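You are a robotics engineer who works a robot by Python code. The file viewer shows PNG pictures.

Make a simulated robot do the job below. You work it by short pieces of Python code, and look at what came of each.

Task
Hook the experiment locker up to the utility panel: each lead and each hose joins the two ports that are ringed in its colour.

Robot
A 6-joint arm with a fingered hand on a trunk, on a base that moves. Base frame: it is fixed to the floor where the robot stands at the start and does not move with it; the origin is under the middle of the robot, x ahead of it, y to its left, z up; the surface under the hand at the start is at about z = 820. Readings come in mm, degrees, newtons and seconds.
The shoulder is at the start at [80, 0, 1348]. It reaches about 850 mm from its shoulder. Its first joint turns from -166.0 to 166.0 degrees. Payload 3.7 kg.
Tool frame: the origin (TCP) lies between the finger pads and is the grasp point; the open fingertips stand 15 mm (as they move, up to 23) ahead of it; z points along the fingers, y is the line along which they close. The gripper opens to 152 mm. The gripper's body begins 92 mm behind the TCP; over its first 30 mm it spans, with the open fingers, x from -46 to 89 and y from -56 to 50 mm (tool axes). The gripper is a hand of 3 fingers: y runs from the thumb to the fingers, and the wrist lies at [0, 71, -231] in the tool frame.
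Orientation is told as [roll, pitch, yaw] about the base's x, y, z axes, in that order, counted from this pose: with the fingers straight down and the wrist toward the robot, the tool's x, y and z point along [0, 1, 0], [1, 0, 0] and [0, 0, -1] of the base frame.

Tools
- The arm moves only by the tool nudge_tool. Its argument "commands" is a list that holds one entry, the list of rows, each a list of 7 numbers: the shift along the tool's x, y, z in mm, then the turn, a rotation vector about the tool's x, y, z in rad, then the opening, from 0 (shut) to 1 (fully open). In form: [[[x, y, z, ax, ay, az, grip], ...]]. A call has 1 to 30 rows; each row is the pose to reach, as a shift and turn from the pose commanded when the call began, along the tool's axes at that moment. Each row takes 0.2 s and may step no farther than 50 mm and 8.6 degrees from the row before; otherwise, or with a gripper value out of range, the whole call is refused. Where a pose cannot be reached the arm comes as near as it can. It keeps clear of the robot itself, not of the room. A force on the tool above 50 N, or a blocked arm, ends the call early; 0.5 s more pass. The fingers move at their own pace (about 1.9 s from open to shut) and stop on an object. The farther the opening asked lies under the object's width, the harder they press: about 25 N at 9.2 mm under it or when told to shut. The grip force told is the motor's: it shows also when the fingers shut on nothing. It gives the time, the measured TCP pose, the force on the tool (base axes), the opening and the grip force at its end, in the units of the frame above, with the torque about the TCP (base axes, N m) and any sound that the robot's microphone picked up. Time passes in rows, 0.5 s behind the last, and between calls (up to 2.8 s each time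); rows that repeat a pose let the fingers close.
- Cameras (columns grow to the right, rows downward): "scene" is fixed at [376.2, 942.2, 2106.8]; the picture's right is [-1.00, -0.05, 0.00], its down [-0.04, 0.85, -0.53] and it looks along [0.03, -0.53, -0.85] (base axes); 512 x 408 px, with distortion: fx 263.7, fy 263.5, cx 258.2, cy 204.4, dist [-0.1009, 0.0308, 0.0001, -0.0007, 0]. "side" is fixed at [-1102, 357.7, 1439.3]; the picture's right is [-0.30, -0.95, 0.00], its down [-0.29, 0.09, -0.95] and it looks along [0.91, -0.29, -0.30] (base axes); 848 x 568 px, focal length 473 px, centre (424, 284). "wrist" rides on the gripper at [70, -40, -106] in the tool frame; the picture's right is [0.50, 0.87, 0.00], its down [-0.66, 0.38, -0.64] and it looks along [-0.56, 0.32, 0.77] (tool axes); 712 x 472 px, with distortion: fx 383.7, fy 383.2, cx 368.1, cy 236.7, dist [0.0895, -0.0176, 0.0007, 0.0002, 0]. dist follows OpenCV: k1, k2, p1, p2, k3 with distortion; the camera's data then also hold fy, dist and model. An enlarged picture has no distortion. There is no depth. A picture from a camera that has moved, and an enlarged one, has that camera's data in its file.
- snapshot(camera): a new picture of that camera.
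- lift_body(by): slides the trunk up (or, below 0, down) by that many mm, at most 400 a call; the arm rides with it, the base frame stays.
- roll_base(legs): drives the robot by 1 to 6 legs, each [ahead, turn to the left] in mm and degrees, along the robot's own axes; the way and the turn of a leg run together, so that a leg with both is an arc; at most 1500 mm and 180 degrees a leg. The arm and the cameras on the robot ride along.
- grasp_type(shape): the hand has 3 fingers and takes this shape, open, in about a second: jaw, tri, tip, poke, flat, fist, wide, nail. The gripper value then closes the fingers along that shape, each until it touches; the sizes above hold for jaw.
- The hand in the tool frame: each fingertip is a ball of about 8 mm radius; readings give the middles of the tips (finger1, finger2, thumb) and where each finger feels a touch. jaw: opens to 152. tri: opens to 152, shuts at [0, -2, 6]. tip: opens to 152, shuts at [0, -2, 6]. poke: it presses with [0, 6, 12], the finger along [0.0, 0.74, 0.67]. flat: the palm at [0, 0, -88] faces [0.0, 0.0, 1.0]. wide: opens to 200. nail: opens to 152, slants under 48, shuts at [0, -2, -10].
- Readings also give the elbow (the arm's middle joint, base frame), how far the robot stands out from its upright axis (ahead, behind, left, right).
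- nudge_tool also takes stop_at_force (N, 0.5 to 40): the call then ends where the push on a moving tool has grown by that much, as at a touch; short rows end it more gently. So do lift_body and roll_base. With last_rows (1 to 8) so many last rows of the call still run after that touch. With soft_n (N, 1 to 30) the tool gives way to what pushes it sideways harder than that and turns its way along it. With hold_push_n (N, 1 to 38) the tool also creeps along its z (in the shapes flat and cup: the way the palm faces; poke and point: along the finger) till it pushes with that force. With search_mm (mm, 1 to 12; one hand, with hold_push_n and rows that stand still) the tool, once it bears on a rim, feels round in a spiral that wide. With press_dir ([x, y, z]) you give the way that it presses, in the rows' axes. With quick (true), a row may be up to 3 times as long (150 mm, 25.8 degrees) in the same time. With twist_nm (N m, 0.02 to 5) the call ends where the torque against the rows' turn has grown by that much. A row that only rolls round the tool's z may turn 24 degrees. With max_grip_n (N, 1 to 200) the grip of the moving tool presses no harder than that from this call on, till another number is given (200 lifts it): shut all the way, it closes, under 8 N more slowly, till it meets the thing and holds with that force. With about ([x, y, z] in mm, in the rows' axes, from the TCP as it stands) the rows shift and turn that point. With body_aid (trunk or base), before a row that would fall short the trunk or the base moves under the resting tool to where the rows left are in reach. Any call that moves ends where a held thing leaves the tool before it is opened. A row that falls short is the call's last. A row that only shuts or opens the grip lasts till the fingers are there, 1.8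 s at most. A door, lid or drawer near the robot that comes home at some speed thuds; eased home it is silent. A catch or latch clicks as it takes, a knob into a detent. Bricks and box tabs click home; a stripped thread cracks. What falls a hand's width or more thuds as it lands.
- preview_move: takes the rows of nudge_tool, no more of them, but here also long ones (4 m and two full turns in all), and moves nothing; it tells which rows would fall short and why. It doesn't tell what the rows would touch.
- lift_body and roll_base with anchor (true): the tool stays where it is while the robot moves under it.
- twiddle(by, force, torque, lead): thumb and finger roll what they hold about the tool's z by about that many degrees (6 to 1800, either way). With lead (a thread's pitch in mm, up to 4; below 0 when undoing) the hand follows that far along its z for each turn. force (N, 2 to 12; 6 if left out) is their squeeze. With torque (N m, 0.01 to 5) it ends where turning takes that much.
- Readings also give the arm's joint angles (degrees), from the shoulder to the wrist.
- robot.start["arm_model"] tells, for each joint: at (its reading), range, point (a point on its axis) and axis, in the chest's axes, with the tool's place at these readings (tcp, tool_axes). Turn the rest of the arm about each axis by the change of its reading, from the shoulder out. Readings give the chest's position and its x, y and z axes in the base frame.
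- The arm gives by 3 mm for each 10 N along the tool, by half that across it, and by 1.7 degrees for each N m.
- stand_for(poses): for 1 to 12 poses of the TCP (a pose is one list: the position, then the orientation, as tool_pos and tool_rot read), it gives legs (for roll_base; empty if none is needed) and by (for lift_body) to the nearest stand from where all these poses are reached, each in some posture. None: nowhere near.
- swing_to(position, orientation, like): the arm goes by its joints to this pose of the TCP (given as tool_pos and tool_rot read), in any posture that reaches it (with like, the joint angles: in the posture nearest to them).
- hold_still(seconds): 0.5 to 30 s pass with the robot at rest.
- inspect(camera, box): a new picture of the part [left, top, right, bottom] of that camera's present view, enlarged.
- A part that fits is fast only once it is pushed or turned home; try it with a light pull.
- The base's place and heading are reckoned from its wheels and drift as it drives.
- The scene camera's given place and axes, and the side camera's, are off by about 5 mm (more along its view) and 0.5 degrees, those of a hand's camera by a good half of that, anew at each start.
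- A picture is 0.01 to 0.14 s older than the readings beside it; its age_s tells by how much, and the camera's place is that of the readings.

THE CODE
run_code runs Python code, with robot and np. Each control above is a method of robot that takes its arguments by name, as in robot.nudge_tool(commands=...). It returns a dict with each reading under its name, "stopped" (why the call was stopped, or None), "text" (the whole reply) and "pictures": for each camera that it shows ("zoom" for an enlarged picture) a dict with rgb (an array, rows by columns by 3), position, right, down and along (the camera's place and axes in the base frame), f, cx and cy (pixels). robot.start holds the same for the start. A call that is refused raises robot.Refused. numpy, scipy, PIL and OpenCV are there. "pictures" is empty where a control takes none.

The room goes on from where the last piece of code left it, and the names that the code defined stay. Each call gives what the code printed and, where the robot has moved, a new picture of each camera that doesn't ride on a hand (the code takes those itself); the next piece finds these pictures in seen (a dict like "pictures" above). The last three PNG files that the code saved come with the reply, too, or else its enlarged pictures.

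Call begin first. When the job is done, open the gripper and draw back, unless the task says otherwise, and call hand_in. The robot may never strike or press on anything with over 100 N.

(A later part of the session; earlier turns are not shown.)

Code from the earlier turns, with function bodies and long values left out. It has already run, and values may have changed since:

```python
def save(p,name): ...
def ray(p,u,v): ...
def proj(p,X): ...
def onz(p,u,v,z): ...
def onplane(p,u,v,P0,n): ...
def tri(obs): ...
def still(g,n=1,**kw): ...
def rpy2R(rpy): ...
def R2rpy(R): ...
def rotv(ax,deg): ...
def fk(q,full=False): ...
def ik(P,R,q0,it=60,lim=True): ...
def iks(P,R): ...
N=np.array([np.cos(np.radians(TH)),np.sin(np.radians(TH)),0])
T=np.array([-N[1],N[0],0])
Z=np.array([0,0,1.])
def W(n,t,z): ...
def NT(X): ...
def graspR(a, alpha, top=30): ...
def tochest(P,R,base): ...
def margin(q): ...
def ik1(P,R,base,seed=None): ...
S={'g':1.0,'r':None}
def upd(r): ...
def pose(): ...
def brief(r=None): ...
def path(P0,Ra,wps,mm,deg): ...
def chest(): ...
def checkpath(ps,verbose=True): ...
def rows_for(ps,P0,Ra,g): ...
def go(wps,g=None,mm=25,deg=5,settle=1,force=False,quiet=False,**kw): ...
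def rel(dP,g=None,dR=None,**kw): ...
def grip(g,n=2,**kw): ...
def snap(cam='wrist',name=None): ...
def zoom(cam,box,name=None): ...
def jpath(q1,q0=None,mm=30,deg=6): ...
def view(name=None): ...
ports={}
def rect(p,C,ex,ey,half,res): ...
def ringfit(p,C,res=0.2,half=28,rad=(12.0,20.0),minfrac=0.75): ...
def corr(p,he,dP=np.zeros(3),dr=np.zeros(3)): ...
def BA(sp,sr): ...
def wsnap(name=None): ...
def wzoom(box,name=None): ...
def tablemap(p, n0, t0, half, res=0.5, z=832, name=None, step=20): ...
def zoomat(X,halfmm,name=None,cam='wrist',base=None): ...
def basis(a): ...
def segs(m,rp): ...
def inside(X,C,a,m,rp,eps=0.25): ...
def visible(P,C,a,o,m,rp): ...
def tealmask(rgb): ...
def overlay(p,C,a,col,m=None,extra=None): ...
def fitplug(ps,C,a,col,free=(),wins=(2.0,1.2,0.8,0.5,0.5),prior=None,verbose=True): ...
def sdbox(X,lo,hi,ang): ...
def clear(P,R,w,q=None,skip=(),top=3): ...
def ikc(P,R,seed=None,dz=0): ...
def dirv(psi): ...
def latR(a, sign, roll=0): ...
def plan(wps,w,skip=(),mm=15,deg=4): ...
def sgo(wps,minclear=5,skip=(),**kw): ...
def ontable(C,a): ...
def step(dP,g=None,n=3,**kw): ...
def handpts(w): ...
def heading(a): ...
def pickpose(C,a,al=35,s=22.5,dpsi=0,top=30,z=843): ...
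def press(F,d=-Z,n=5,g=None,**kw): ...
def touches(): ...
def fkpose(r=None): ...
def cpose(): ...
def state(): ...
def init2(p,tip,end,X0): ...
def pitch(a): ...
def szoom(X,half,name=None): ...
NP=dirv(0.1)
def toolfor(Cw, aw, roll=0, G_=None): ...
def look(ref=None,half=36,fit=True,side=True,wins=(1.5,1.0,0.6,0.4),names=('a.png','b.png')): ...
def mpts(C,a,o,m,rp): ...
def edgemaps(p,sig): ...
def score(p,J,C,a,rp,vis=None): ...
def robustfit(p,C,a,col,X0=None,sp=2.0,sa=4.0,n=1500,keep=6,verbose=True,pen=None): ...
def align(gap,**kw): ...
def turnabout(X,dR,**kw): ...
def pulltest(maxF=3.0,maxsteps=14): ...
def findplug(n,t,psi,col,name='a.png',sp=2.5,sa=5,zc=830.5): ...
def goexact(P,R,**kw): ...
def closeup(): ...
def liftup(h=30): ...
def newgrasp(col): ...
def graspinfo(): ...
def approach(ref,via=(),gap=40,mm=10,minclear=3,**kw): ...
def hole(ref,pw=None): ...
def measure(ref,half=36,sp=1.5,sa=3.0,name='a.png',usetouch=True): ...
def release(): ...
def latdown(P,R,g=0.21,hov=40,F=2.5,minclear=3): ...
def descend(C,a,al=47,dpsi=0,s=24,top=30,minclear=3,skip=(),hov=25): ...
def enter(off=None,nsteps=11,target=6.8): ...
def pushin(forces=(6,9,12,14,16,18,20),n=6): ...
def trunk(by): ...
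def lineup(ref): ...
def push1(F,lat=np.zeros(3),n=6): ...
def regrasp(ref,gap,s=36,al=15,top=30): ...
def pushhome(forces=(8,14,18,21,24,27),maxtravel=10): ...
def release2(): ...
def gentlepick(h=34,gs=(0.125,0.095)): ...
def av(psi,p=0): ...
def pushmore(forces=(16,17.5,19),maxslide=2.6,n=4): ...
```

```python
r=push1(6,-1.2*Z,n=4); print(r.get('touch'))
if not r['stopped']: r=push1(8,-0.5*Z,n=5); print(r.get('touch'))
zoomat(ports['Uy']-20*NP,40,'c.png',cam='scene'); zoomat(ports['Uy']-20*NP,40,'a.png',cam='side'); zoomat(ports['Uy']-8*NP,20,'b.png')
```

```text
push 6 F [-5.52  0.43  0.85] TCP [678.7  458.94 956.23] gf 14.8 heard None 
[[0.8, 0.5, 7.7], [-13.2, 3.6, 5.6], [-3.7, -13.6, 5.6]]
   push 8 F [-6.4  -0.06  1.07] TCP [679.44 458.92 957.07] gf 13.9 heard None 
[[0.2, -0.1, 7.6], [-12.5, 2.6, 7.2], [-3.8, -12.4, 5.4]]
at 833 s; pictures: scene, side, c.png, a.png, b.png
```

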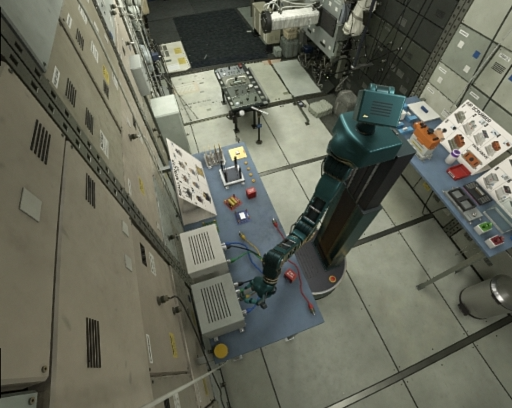

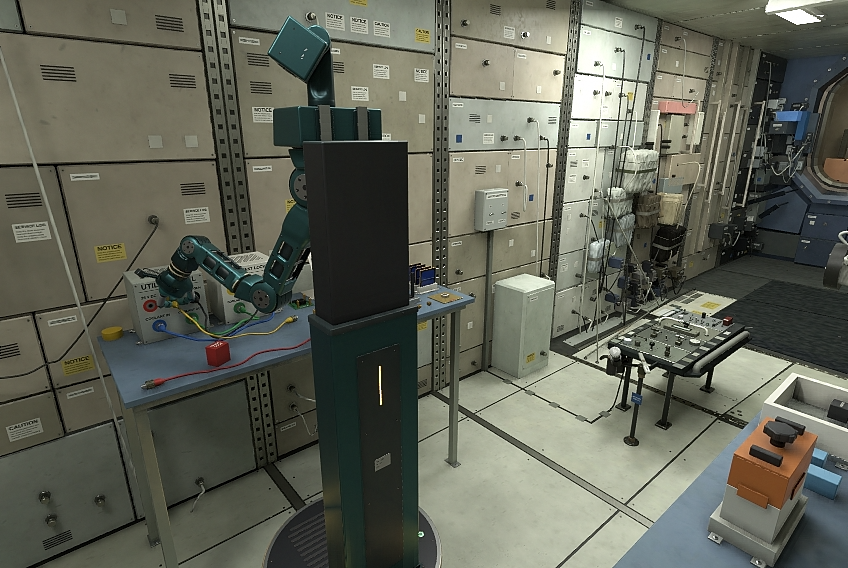

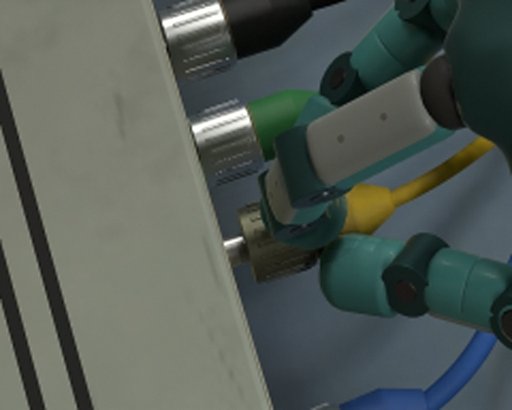

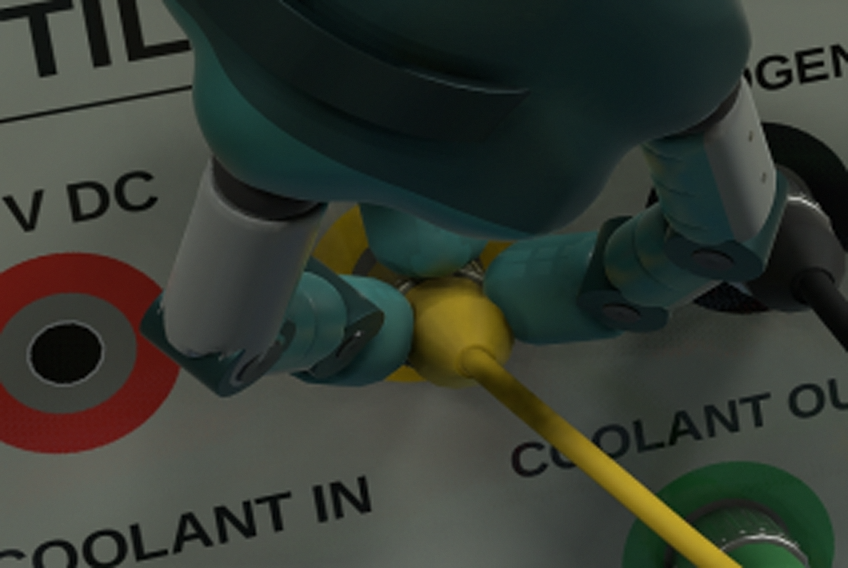

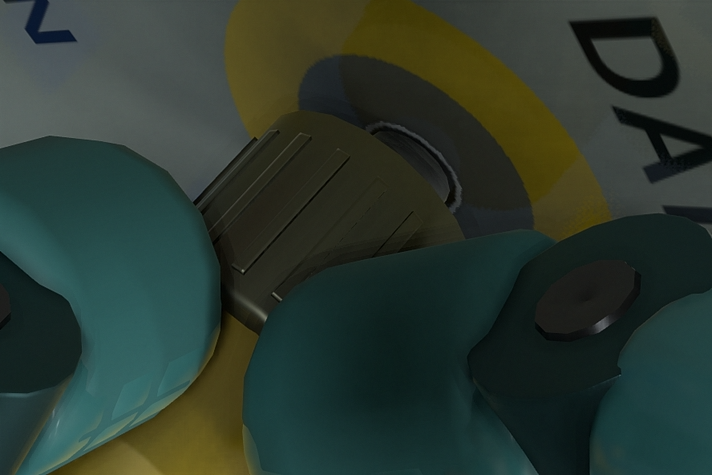

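```python
r=push1(9.5,0.0*Z,n=5); print(r.get('touch'))
if not r['stopped'] and not r.get('heard') and r['mean force'][2]<2: r=push1(11,0.0*Z,n=4); print(r.get('touch'))
zoomat(ports['Uy']-20*NP,40,'c.png',cam='scene'); zoomat(ports['Uy']-20*NP,40,'a.png',cam='side'); zoomat(ports['Uy']-8*NP,20,'b.png')
```

```text
push 9.5 F [-8.27 -0.02  0.47] TCP [680.61 458.71 956.06] gf 14.9 heard None 
[[0.5, -0.3, 8.4], [-13.6, 3.1, 6.8], [-4.5, -12.5, 5.3]]
   push 11 F [-9.77 -0.12  1.25] TCP [681.66 458.84 956.04] gf 13.8 heard None 
[[0.9, -0.1, 8.4], [-13.0, 2.7, 7.1], [-3.7, -12.5, 6.1]]
at 836 s; pictures: scene, side, c.png, a.png, b.png
```

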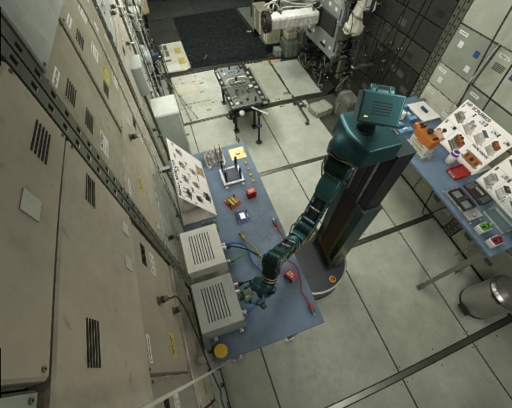

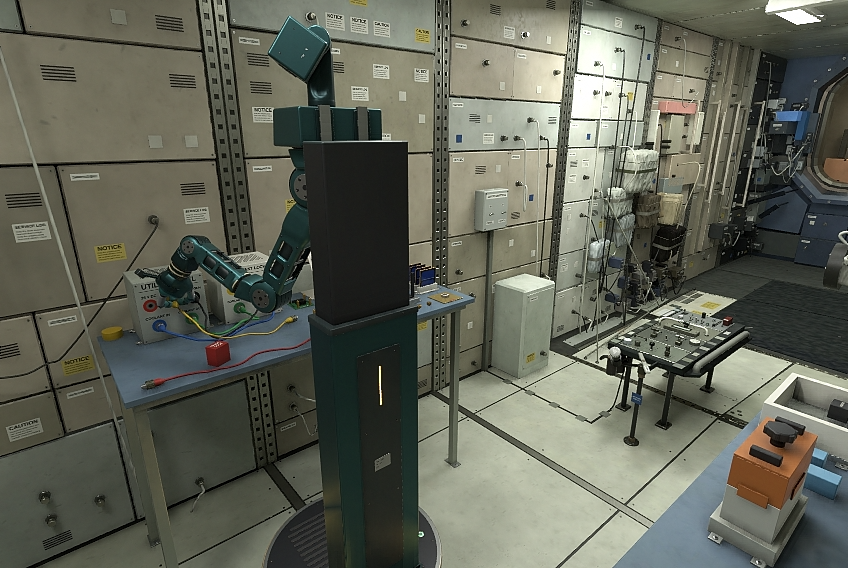

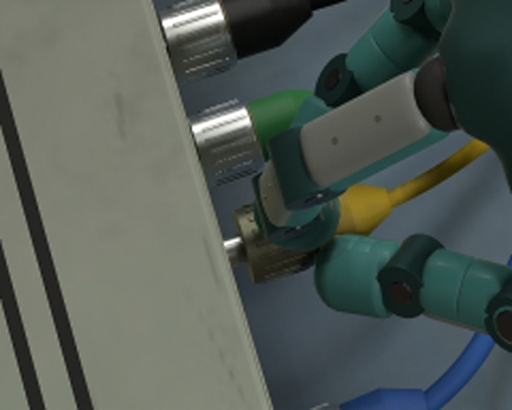

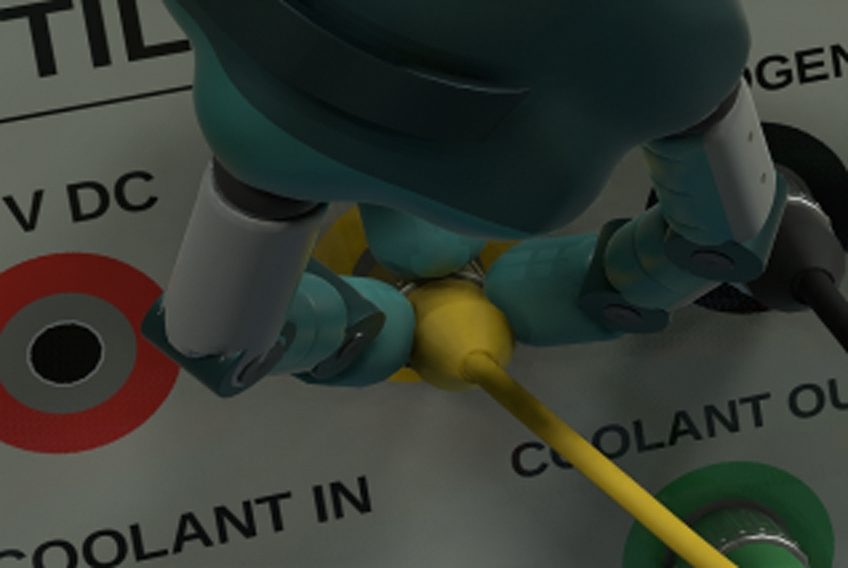

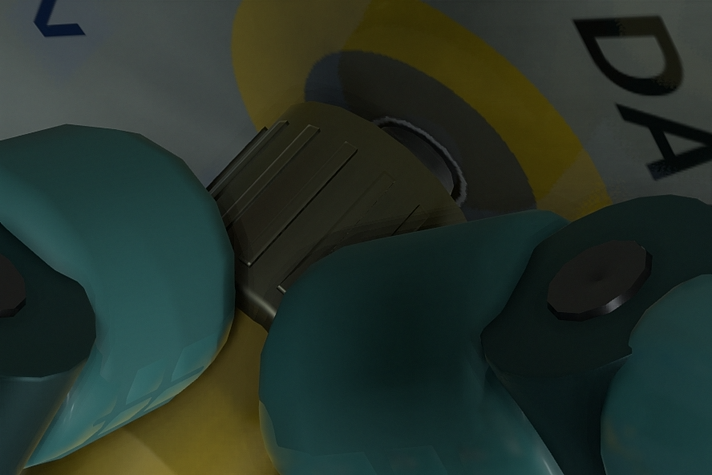

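```python
for i in range(5):
    F=np.array(S['r']['mean force']); fn=F@NP
    if fn>-1.2: break
    r=step(NP*np.clip((fn+0.5)*0.3,-2,-0.4)+np.clip((F-fn*NP+0.3*Z)*0.15,-0.5,0.5)); print('   F',NT(r['mean force']),'TCP',NT(cpose()[0]),'gf',r['grip_force'],r['stopped'] or '')
zoomat(ports['Uy']-20*NP,40,'c.png',cam='scene'); zoomat(ports['Uy']-8*NP,20,'b.png')
```

```text
F [-7.02 -0.25  0.82] TCP [681.62 458.69 956.47] gf 13.4 
   F [-4.54  0.03  0.33] TCP [680.94 457.41 957.3 ] gf 12.5 
   F [-3.02 -0.1   0.03] TCP [680.57 457.35 957.33] gf 10.5 
   F [-0.53  0.51  0.03] TCP [679.01 458.3  955.83] gf 6.3
at 840 s; pictures: scene, side, c.png, b.png
```

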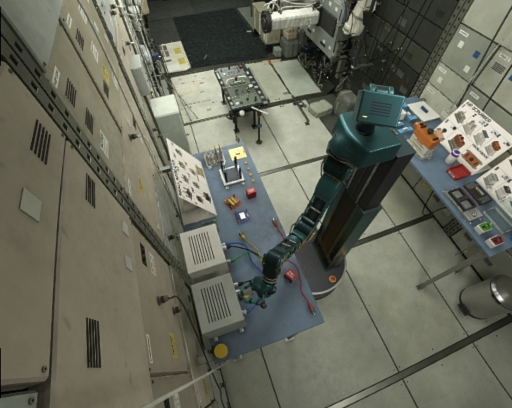

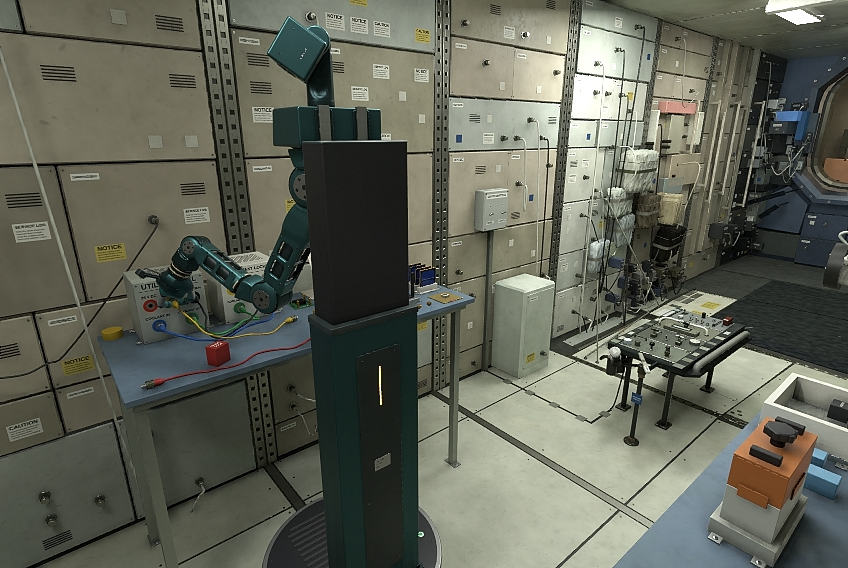

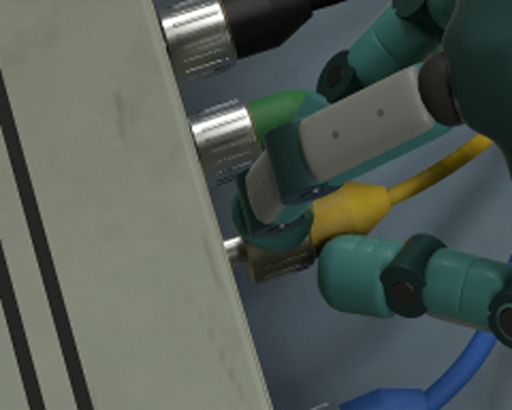

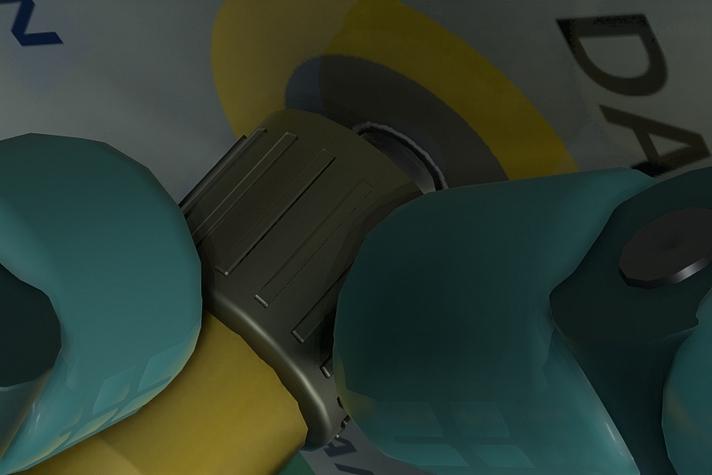

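```python
for d,g in ((0*NP,0.165),(-2.5*NP,0.19),(-5*NP+1*Z,0.215),(-4*NP+2*Z,0.215)):
    r=step(d,g=g,n=3); brief(); print('     ',r['fingertips'])
zoomat(ports['Uy']-20*NP,40,'c.png',cam='scene'); zoomat(ports['Uy']-20*NP,40,'a.png',cam='side'); zoomat(ports['Uy']-20*NP,36,'b.png')
```

```text
t 840.7 NT [680.57 457.57 955.9 ] rot [42.2, -22.8, -48.4] F [0.07 0.22 1.08] Tq [ 0.01 -0.    0.  ] w 23.1 gf 0.0 q [-32.3, 23.0, 0.0, 100.4, 15.1, -86.7, 82.8] stop None
    touch : [None, [-14.6, 2.0, 7.3], [-4.0, -14.0, 7.2]]
      [[11.1, 5.5, 3.5], [-15.8, 8.9, 4.9], [0.2, -19.4, 6.0]]
t 841.7 NT [677.56 457.6  954.9 ] rot [42.1, -22.9, -48.2] F [-0.1  -0.07  0.23] Tq [-0.01 -0.02  0.03] w 28.5 gf 0.0 q [-32.6, 22.8, 0.0, 100.7, 14.9, -86.7, 83.1] stop None
      [[13.1, 6.8, 3.0], [-18.8, 10.2, 5.1], [-0.4, -21.3, 5.3]]
t 842.7 NT [672.91 456.78 956.7 ] rot [42.2, -22.9, -48.4] F [ 0.02 -0.51  0.29] Tq [-0.01 -0.02  0.04] w 30.7 gf 0.1 q [-32.9, 22.2, 0.0, 101.9, 14.8, -87.3, 83.5] stop None
      [[20.1, 11.9, 6.5], [-20.7, 12.3, 5.4], [0.0, -24.7, 6.0]]
t 843.4 NT [668.64 457.43 958.7 ] rot [42.2, -22.9, -48.4] F [-0.   -0.22 -0.16] Tq [ 0.    0.   -0.04] w 30.7 gf 0.2 q [-33.3, 21.9, 0.0, 103.0, 14.5, -87.9, 83.9] stop None
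      [[21.1, 12.1, 5.3], [-20.7, 12.3, 5.4], [0.0, -24.7, 6.0]]
at 843 s; pictures: scene, side, c.png, a.png, b.png
```

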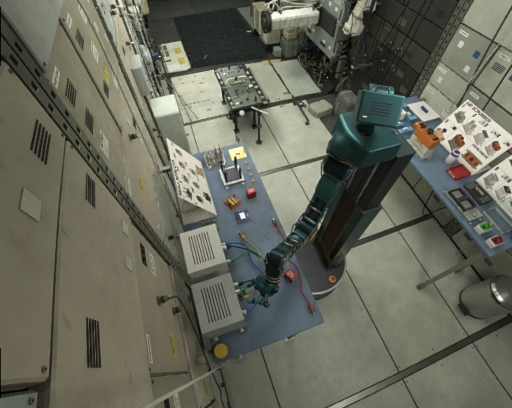

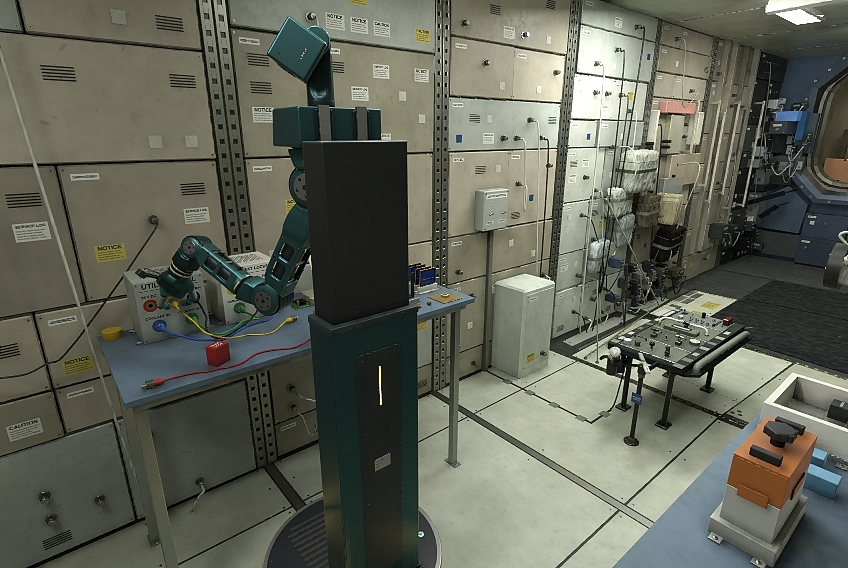

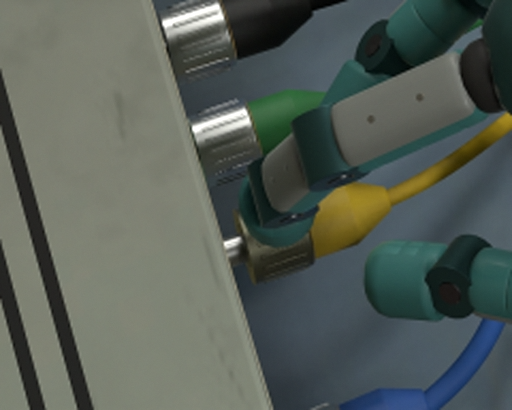

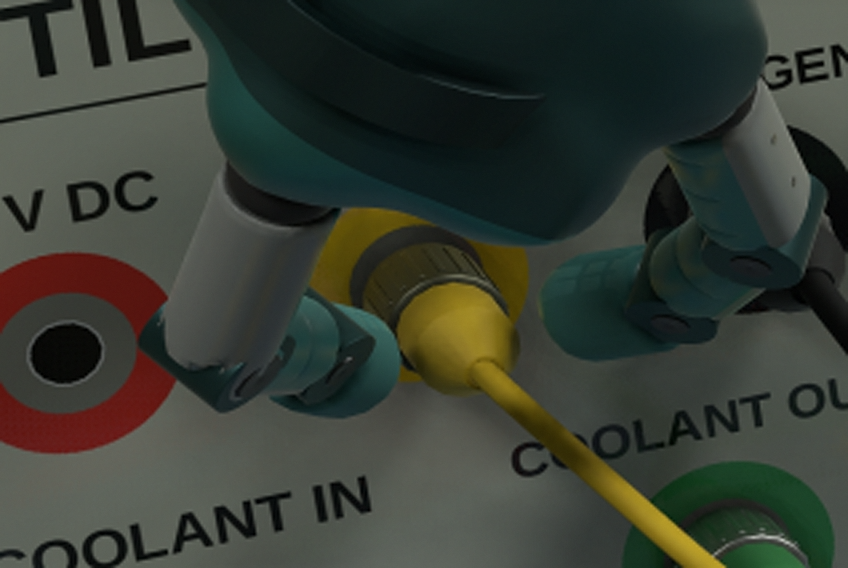

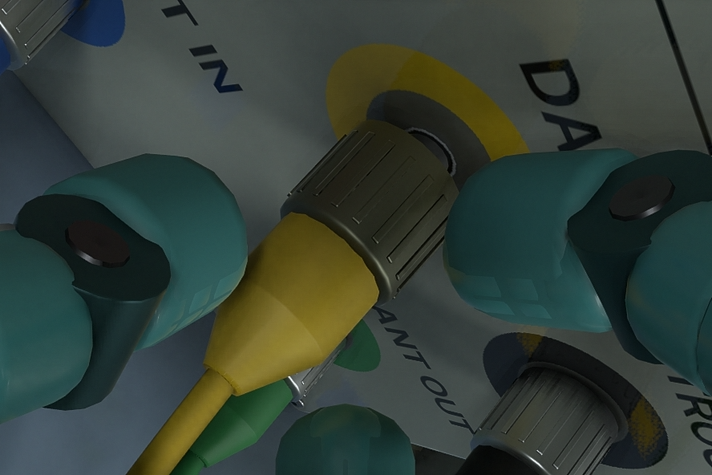

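```python
def regrasp2(ref,gap,s=36,al=15,top=30,dz=-0.8,dt=0):
    R=graspR(NP,al,top); X=ports[ref]-(gap+s)*NP+dz*Z+dt*T; P=X-R@[0,0,5.0]
    if abs(S['g']-0.23)>0.021: grip(0.23,3)
    sgo([(P+22*Z-2*NP,R),(P+10*Z,R)],mm=6,deg=3,settle=2,stop_at_force=3)
    if S['r']['stopped']: raise RuntimeError('touched')
    H,o=hole(ref)
    if H is not None and o[2]>0.6: P=P+np.clip(H-ports[ref],-1.5,1.5); print('   ring off',NT(H-ports[ref]),o[2])
    goexact(P,R,mm=3,settle=2,stop_at_force=3); state()
regrasp2('Uy',5,dt=-0.8); zoomat(ports['Uy']-25*NP,40,'b.png'); zoomat(ports['Uy']-20*NP,45,'c.png',cam='scene')
```

```text
path: rows 9 margin 29.5 err 0.0 end q [-38.   6.   0. 105.   3. -52.  73.]
  clearance [(10.2, 'U', 'f11', 0), (104.1, 'cube', 'palm', 8), (105.8, 'table', 'f20', 8), (117.7, 'L', 'f21', 7)]
t 846.6 NT [663.05 457.21 953.2 ] rot [72.6, -29.0, -59.0] F [-0.07  0.21  0.29] Tq [0.02 0.   0.01] w 30.7 gf 0.1 q [-38.2, 5.9, 0.0, 104.3, 3.8, -51.1, 72.1] stop None
   ring off [-2.04  0.02 -1.13] 0.6722222222222223
t 848.2 NT [662.41 458.01 943.3 ] rot [72.8, -28.7, -59.4] F [ 0.37 -0.07 -0.12] Tq [-0.02  0.01  0.04] w 30.7 gf 0.1 q [-38.5, 5.6, 0.0, 102.3, 3.4, -48.5, 72.7] stop None
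   cam-pose [662.66 458.81 943.26] tips [[21.1, 12.1, 5.3], [-20.7, 12.3, 5.4], [0.0, -24.7, 6.0]] touch(world) []
at 848 s; pictures: scene, side, b.png, c.png
```

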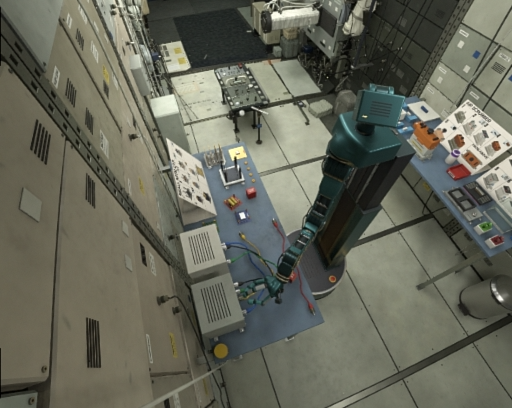

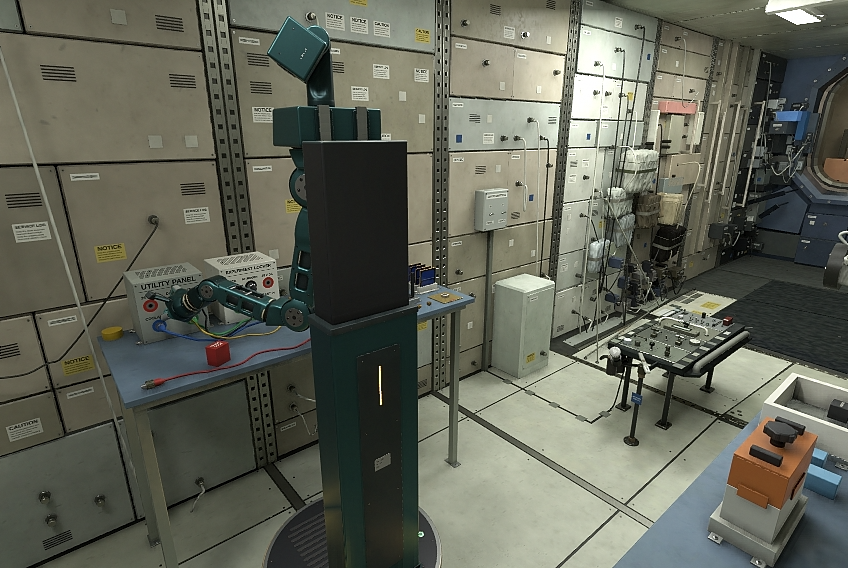

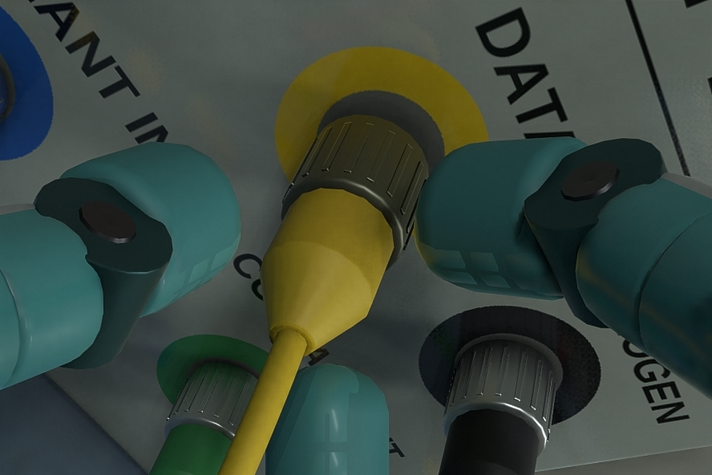

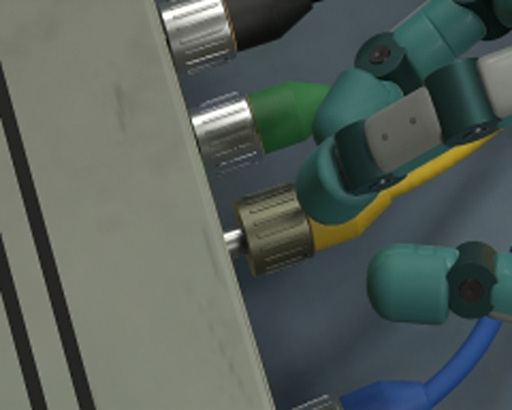

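```python
grip(0.12,3); grip(0.0,3); state(); zoomat(ports['Uy']-25*NP,40,'a.png')
ok=pushhome(forces=(8,14,18,21,24)); print(ok); brief(); zoomat(ports['Uy']-25*NP,40,'b.png'); zoomat(ports['Uy']-20*NP,45,'c.png',cam='scene')
```

```text
t 849.3 NT [662.69 457.9  943.5 ] rot [72.8, -28.7, -59.4] F [0.04 0.05 0.13] Tq [0.   0.   0.01] w 17.6 gf 0.0 q [-38.5, 5.6, 0.0, 102.3, 3.4, -48.5, 72.7] stop None
   tips [[14.9, 9.0, 6.5], [-14.8, 9.2, 6.6], [0.0, -17.7, 7.3]]
t 850.8 NT [660.86 457.12 943.6 ] rot [72.7, -28.7, -59.4] F [-2.02 -0.21 -0.11] Tq [-0.01  0.   -0.08] w 11.0 gf 11.2 q [-38.5, 5.5, 0.0, 102.5, 3.3, -48.6, 72.9] stop None
    touch : [[5.7, 4.4, 7.9], [-10.9, 4.6, 14.1], [-0.6, -7.8, 8.5]]
   tips [[11.2, 6.2, 5.6], [-12.2, 6.8, 6.1], [-0.3, -10.9, 4.4]]
   cam-pose [662.9  457.58 943.34] tips [[11.2, 6.2, 5.6], [-12.2, 6.8, 6.1], [-0.3, -10.9, 4.4]] touch(world) [[672.4, 456.6, 948.2], [674.7, 448.2, 932.7], [669.9, 464.1, 936.9]]
   push 8 F [-6.76 -0.23  0.08] TCP [663.1  457.45 943.22] gf 23.0 heard None 
   push 14 F [-12.55  -0.53   0.24] TCP [661.97 457.74 944.19] gf 25.2 heard None 
   push 18 F [-16.86  -0.79  -0.1 ] TCP [662.19 457.76 944.09] gf 25.1 heard None 
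   push 21 F [-19.94  -1.37   0.52] TCP [663.7  458.18 943.67] gf 24.9 heard None 
   push 24 F [-22.65  -0.89   0.27] TCP [664.05 457.87 943.75] gf 24.7 heard None 
False
t 857.1 NT [662.01 457.3  944.1 ] rot [72.3, -28.7, -59.0] F [-22.65  -0.89   0.27] Tq [-0.04  0.07 -0.05] w 11.4 gf 24.7 q [-37.8, 6.2, 0.0, 101.5, 4.5, -49.0, 72.0] stop None
    touch : [[5.7, 6.1, 11.7], [-10.9, 5.4, 14.4], [-1.8, -9.9, 11.9]]
at 857 s; pictures: scene, side, a.png, b.png, c.png
```

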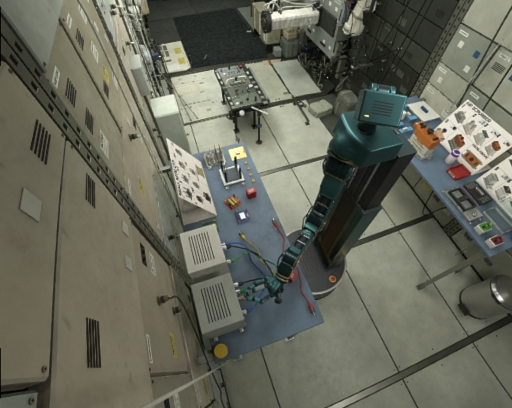

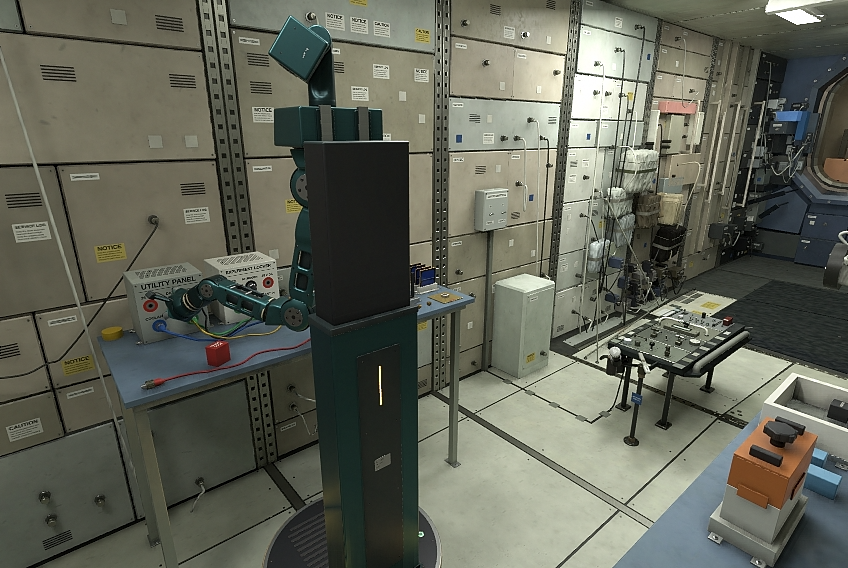

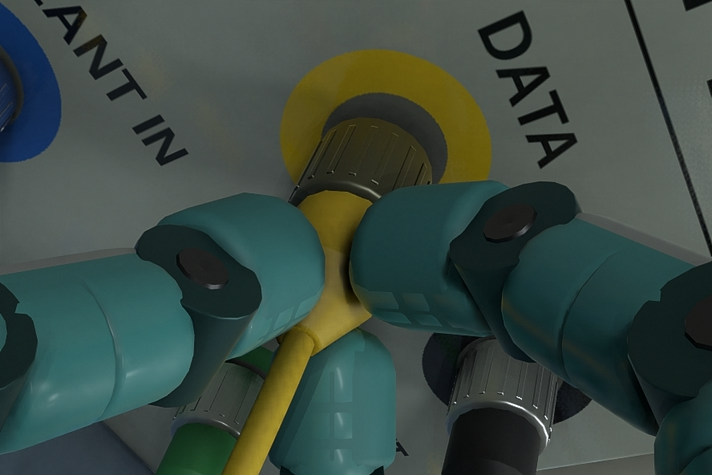

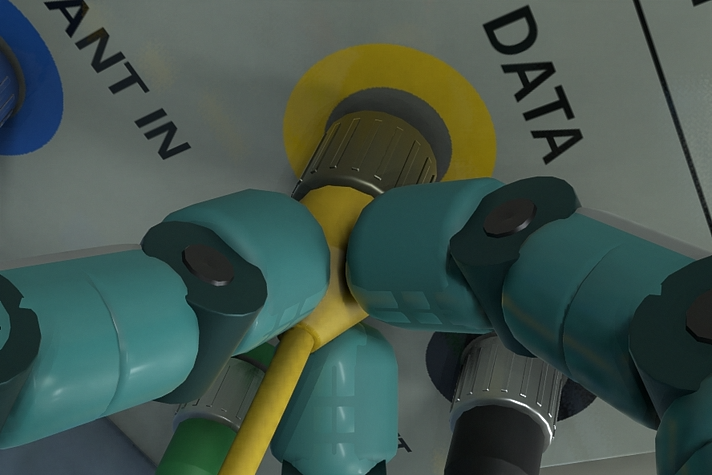

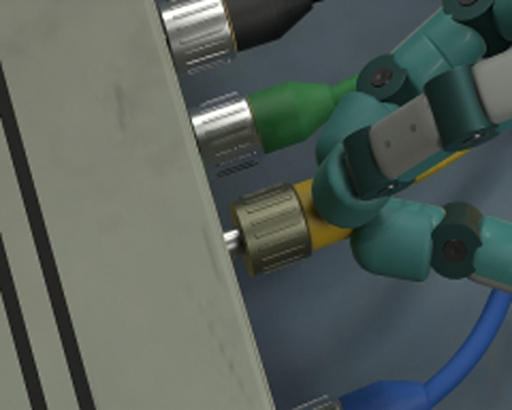

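```python
ok=pushhome(forces=(27,30,33),maxtravel=7); print(ok); brief(); zoomat(ports['Uy']-25*NP,40,'b.png'); zoomat(ports['Uy']-20*NP,45,'c.png',cam='scene')
```

```text
push 27 F [-26.39  -1.29   0.53] TCP [664.56 457.88 943.1 ] gf 25.0 heard None 
   push 30 F [-26.3   -0.33   1.29] TCP [665.56 457.7  944.7 ] gf 24.5 heard snap 
True
t 859.6 NT [666.94 457.47 945.3 ] rot [72.1, -28.7, -59.0] F [-26.3   -0.33   1.29] Tq [-0.04  0.17 -0.11] w 11.5 gf 24.5 q [-37.4, 6.9, 0.0, 100.8, 5.0, -49.2, 71.5] stop None
    touch : [[6.2, 5.7, 10.9], [-10.6, 4.4, 14.0], [-3.3, -10.7, 12.3]]
    heard : snap
at 860 s; pictures: scene, side, b.png, c.png
```

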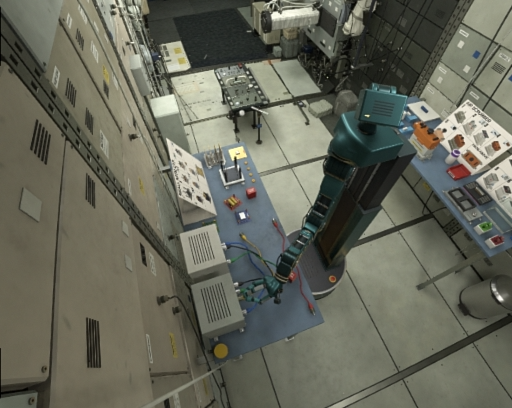

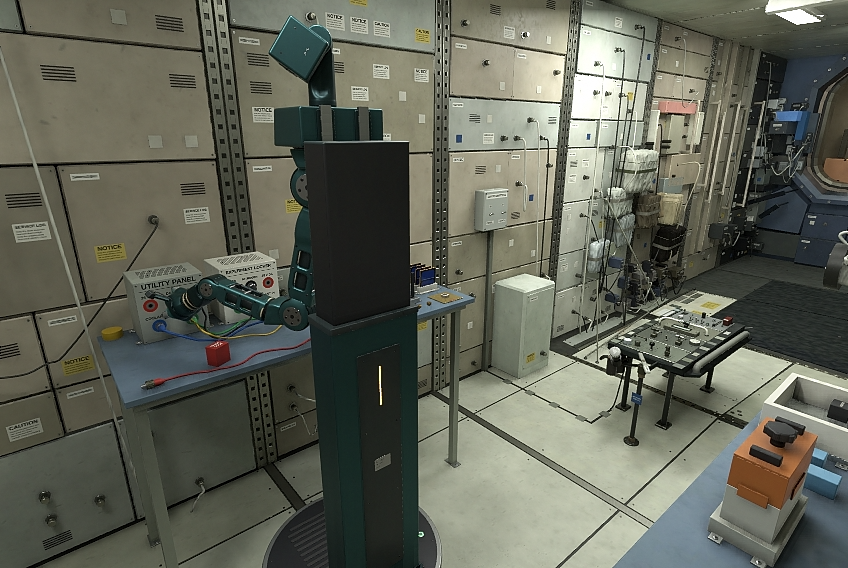

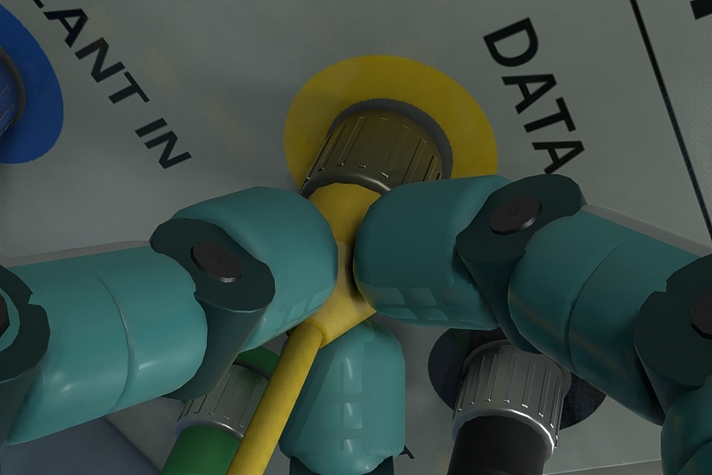

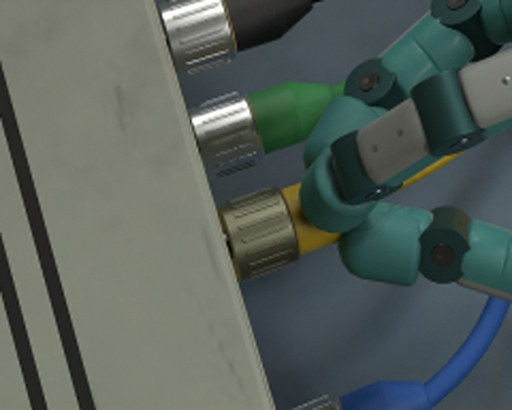

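```python
pulltest(maxF=2.0,maxsteps=12); release2()
zoomat(ports['Uy']-20*NP,45,'c.png',cam='scene')
sgo([(W(580,470,1060),graspR(dirv(0),30,30))],mm=15,deg=4,settle=2)
zoom('scene',[220,215,310,310],'a.png'); zoom('side',[130,255,310,375],'b.png')
```

```text
pull: F [-23.45   0.9    1.48] n 665.5  
   pull: F [-19.62   0.29   1.77] n 665.5  
   pull: F [-13.6    1.59  -0.56] n 667.1  
   pull: F [-8.19  0.89  0.51] n 666.8  
   pull: F [-3.84  0.94  0.34] n 666.4  
   pull: F [-0.68  0.2  -0.25] n 665.8  
   pull: F [-0.33  0.34  0.27] n 665.8  
   pull: F [ 1.45 -0.26  0.56] n 665.5  
   pull: F [3.2  0.23 1.04] n 664.9  
t 868.4 NT [665.   456.96 943.8 ] rot [72.8, -28.7, -59.3] F [-0.04 -0.01 -0.15] Tq [-0.01  0.   -0.01] w 34.1 gf 0.1 q [-38.3, 5.7, 0.0, 102.3, 3.6, -48.6, 72.5] stop None
t 870.0 NT [661.1  456.92 966.  ] rot [72.8, -28.7, -59.3] F [1.13 0.4  0.8 ] Tq [-0.02 -0.02 -0.01] w 34.1 gf 0.0 q [-38.6, 6.2, 0.0, 106.6, 3.1, -53.4, 73.2] stop None
t 871.6 NT [ 642.16  457.02 1006.9 ] rot [72.8, -28.7, -59.3] F [ 0.35  0.07 -0.7 ] Tq [ 0.01  0.04 -0.01] w 34.1 gf 0.1 q [-40.8, 6.1, 0.0, 116.1, 0.6, -62.7, 75.9] stop None
path: rows 6 margin 15.3 err 0.0 end q [-46.  16.   0. 132.   2. -99.  88.]
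  clearance [(61.5, 'U', 'f12', 0), (136.0, 'L', 'f21', 0), (147.4, 'table', 'arm', 3), (148.4, 'cube', 'palm', 0)]
t 873.4 NT [ 579.41  470.4  1059.3 ] rot [56.4, -25.6, -52.2] F [-0.15  0.13 -0.2 ] Tq [ 0.02 -0.01 -0.03] w 34.4 gf 0.1 q [-46.9, 15.4, 0.0, 131.1, 1.2, -97.8, 88.2] stop None
at 873 s; pictures: scene, side, c.png, a.png, b.png
```

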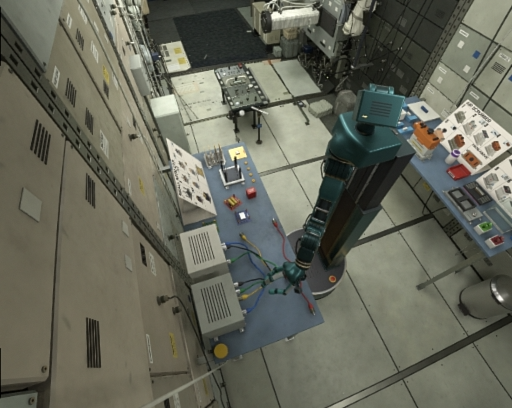

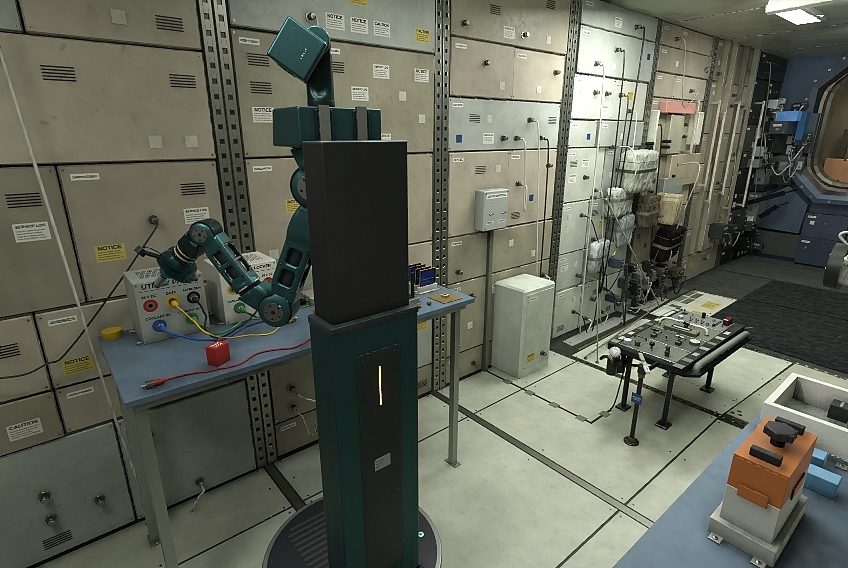

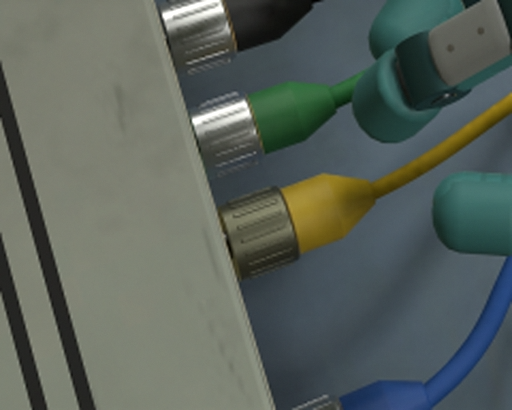

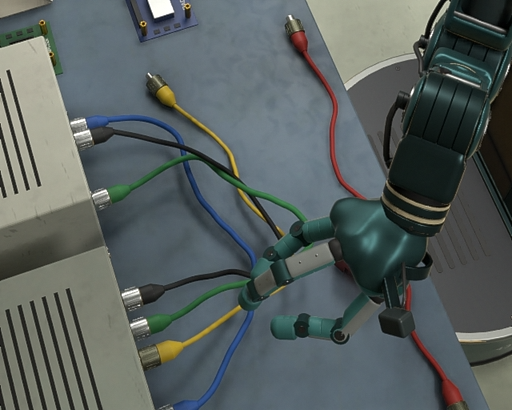

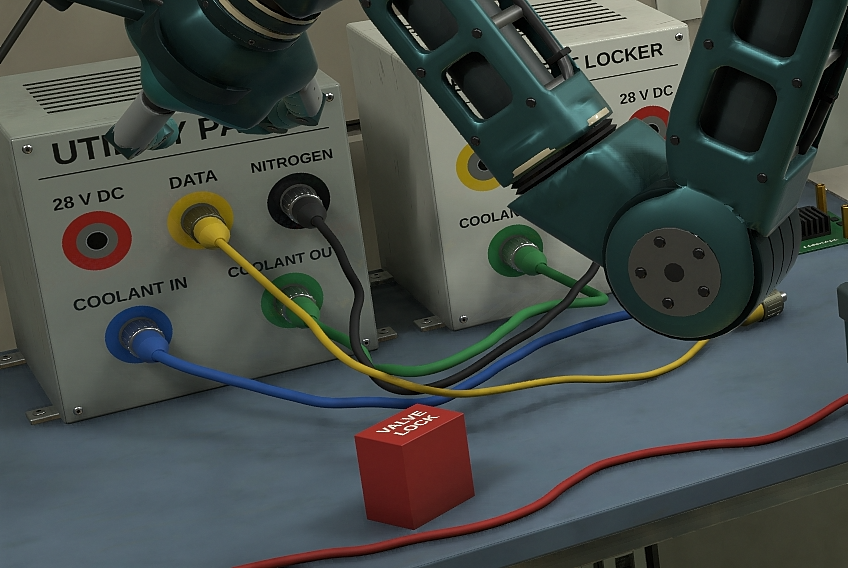

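```python
sgo([(W(520,380,1020),graspR(dirv(-15),35,30))],g=0.5,mm=15,deg=4,settle=2); wsnap('a.png')
sgo([(W(540,230,1000),graspR(dirv(-50),40,30)),(W(565,150,905),graspR(dirv(-70),47,30))],mm=15,deg=4,settle=2)
zoom('side',[130,255,310,375],'b.png'); pw=wsnap(); tablemap(pw,590,120,(110,90),0.33,z=830,name='c.png')
```

```text
path: rows 8 margin 3.5 err 0.0 end q [ -49.    3.    0.  144.   -8. -101.  101.]
  clearance [(125.7, 'U', 'f12', 0), (136.9, 'cube', 'th1', 7), (148.4, 'table', 'arm', 0)]
t 875.6 NT [ 520.08  379.62 1020.7 ] rot [51.2, -24.1, -64.5] F [-0.   -0.12 -0.24] Tq [ 0.01 -0.    0.  ] w 74.7 gf 0.0 q [-48.8, 2.2, 0.0, 143.0, -8.0, -100.2, 100.8] stop None
path: rows 20 margin 2.8 err 0.0 end q [-12.   1.   0. 123. -12. -87. 125.]
  clearance [(57.5, 'table', 'f22', 19), (70.9, 'L', 'cam', 19), (93.0, 'radio', 'f12', 19), (131.7, 'cube', 'th2', 0)]
t 880.2 NT [565.85 149.62 904.9 ] rot [39.3, -20.1, -115.0] F [ 0.46 -0.17  0.15] Tq [0.02 0.   0.02] w 74.7 gf 0.1 q [-12.9, 0.8, 0.0, 122.0, -12.1, -85.7, 125.4] stop None
at 880 s; pictures: scene, side, a.png, b.png, c.png
```

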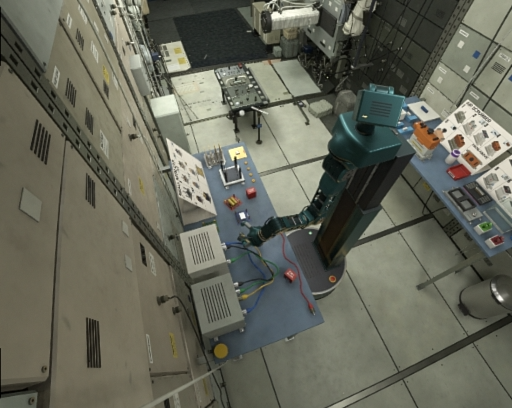

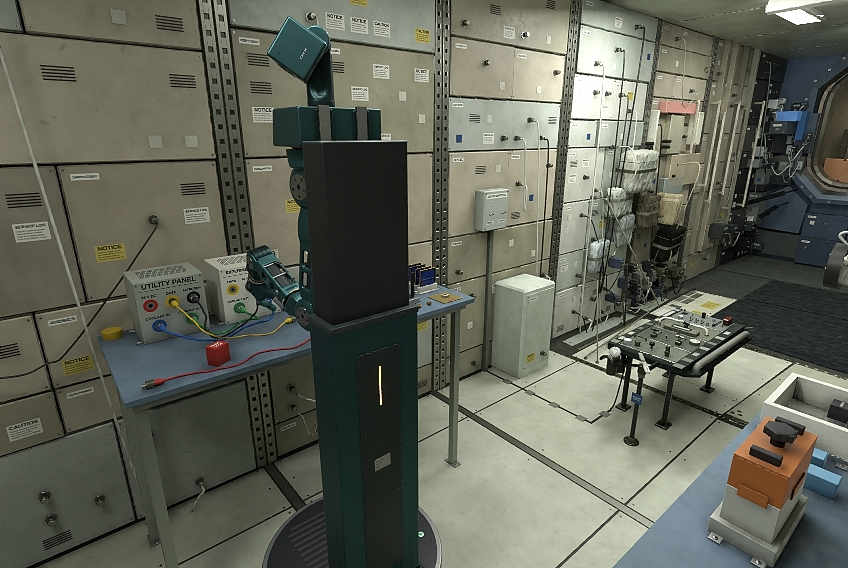

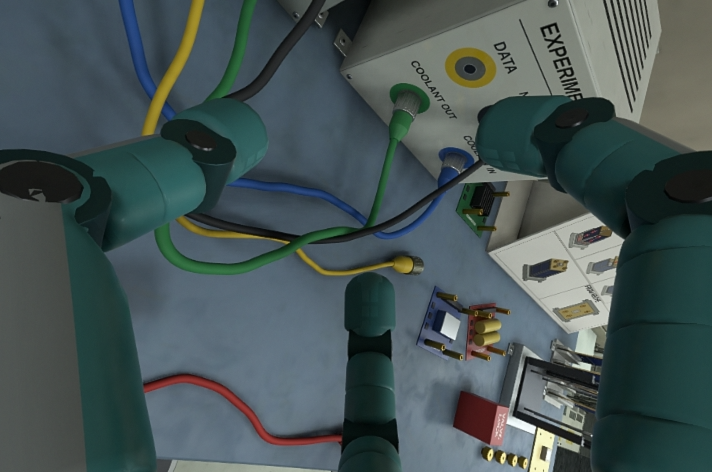

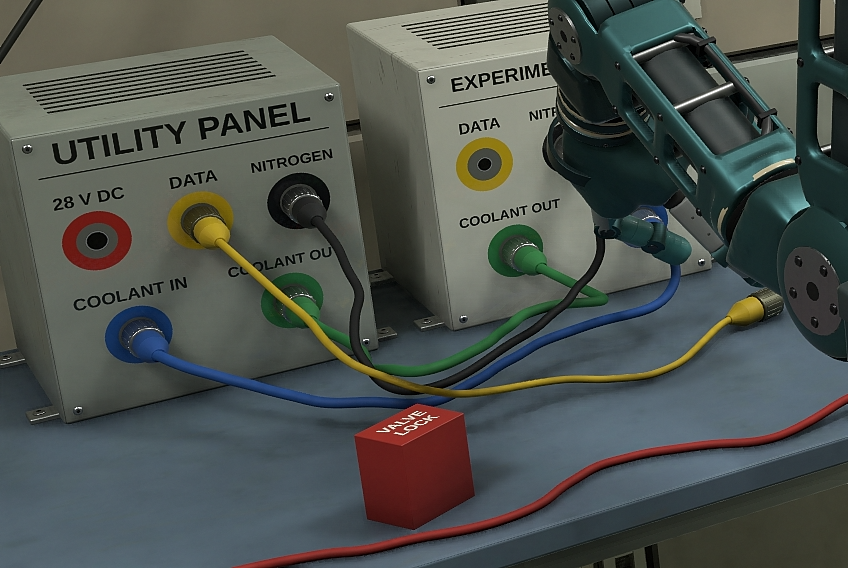

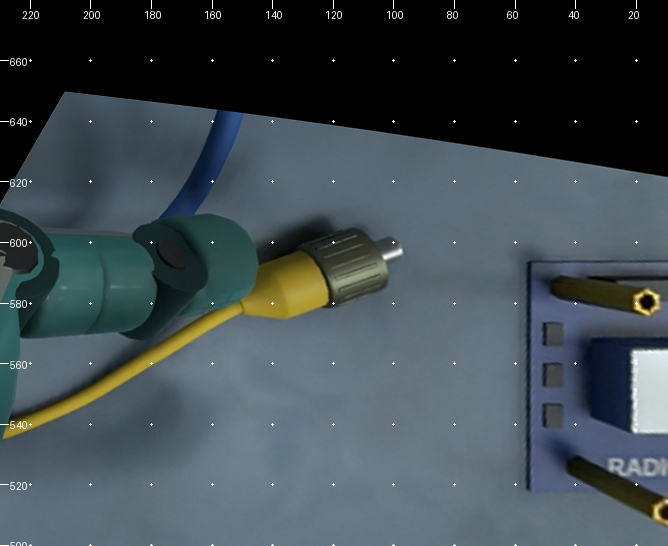

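```python
za=zoom('scene',[222,235,302,315],'b.png'); zs=zoom('side',[170,285,280,360],'c.png')
rel(-12*T+8*N,mm=8,settle=2)
Cy,ay,_=findplug(594,108,-70,'y')
```

```text
t 881.0 NT [572.67 139.   905.5 ] rot [39.1, -20.0, -115.1] F [-0.37 -0.51  0.28] Tq [-0.01 -0.02 -0.03] w 74.7 gf 0.2 q [-10.1, 1.6, 0.0, 121.0, -10.4, -85.0, 123.1] stop None
plug y [594.47 109.96 830.22] heading -70.3 pitch 0.5
at 881 s; pictures: scene, side, b.png, c.png, a.png
```

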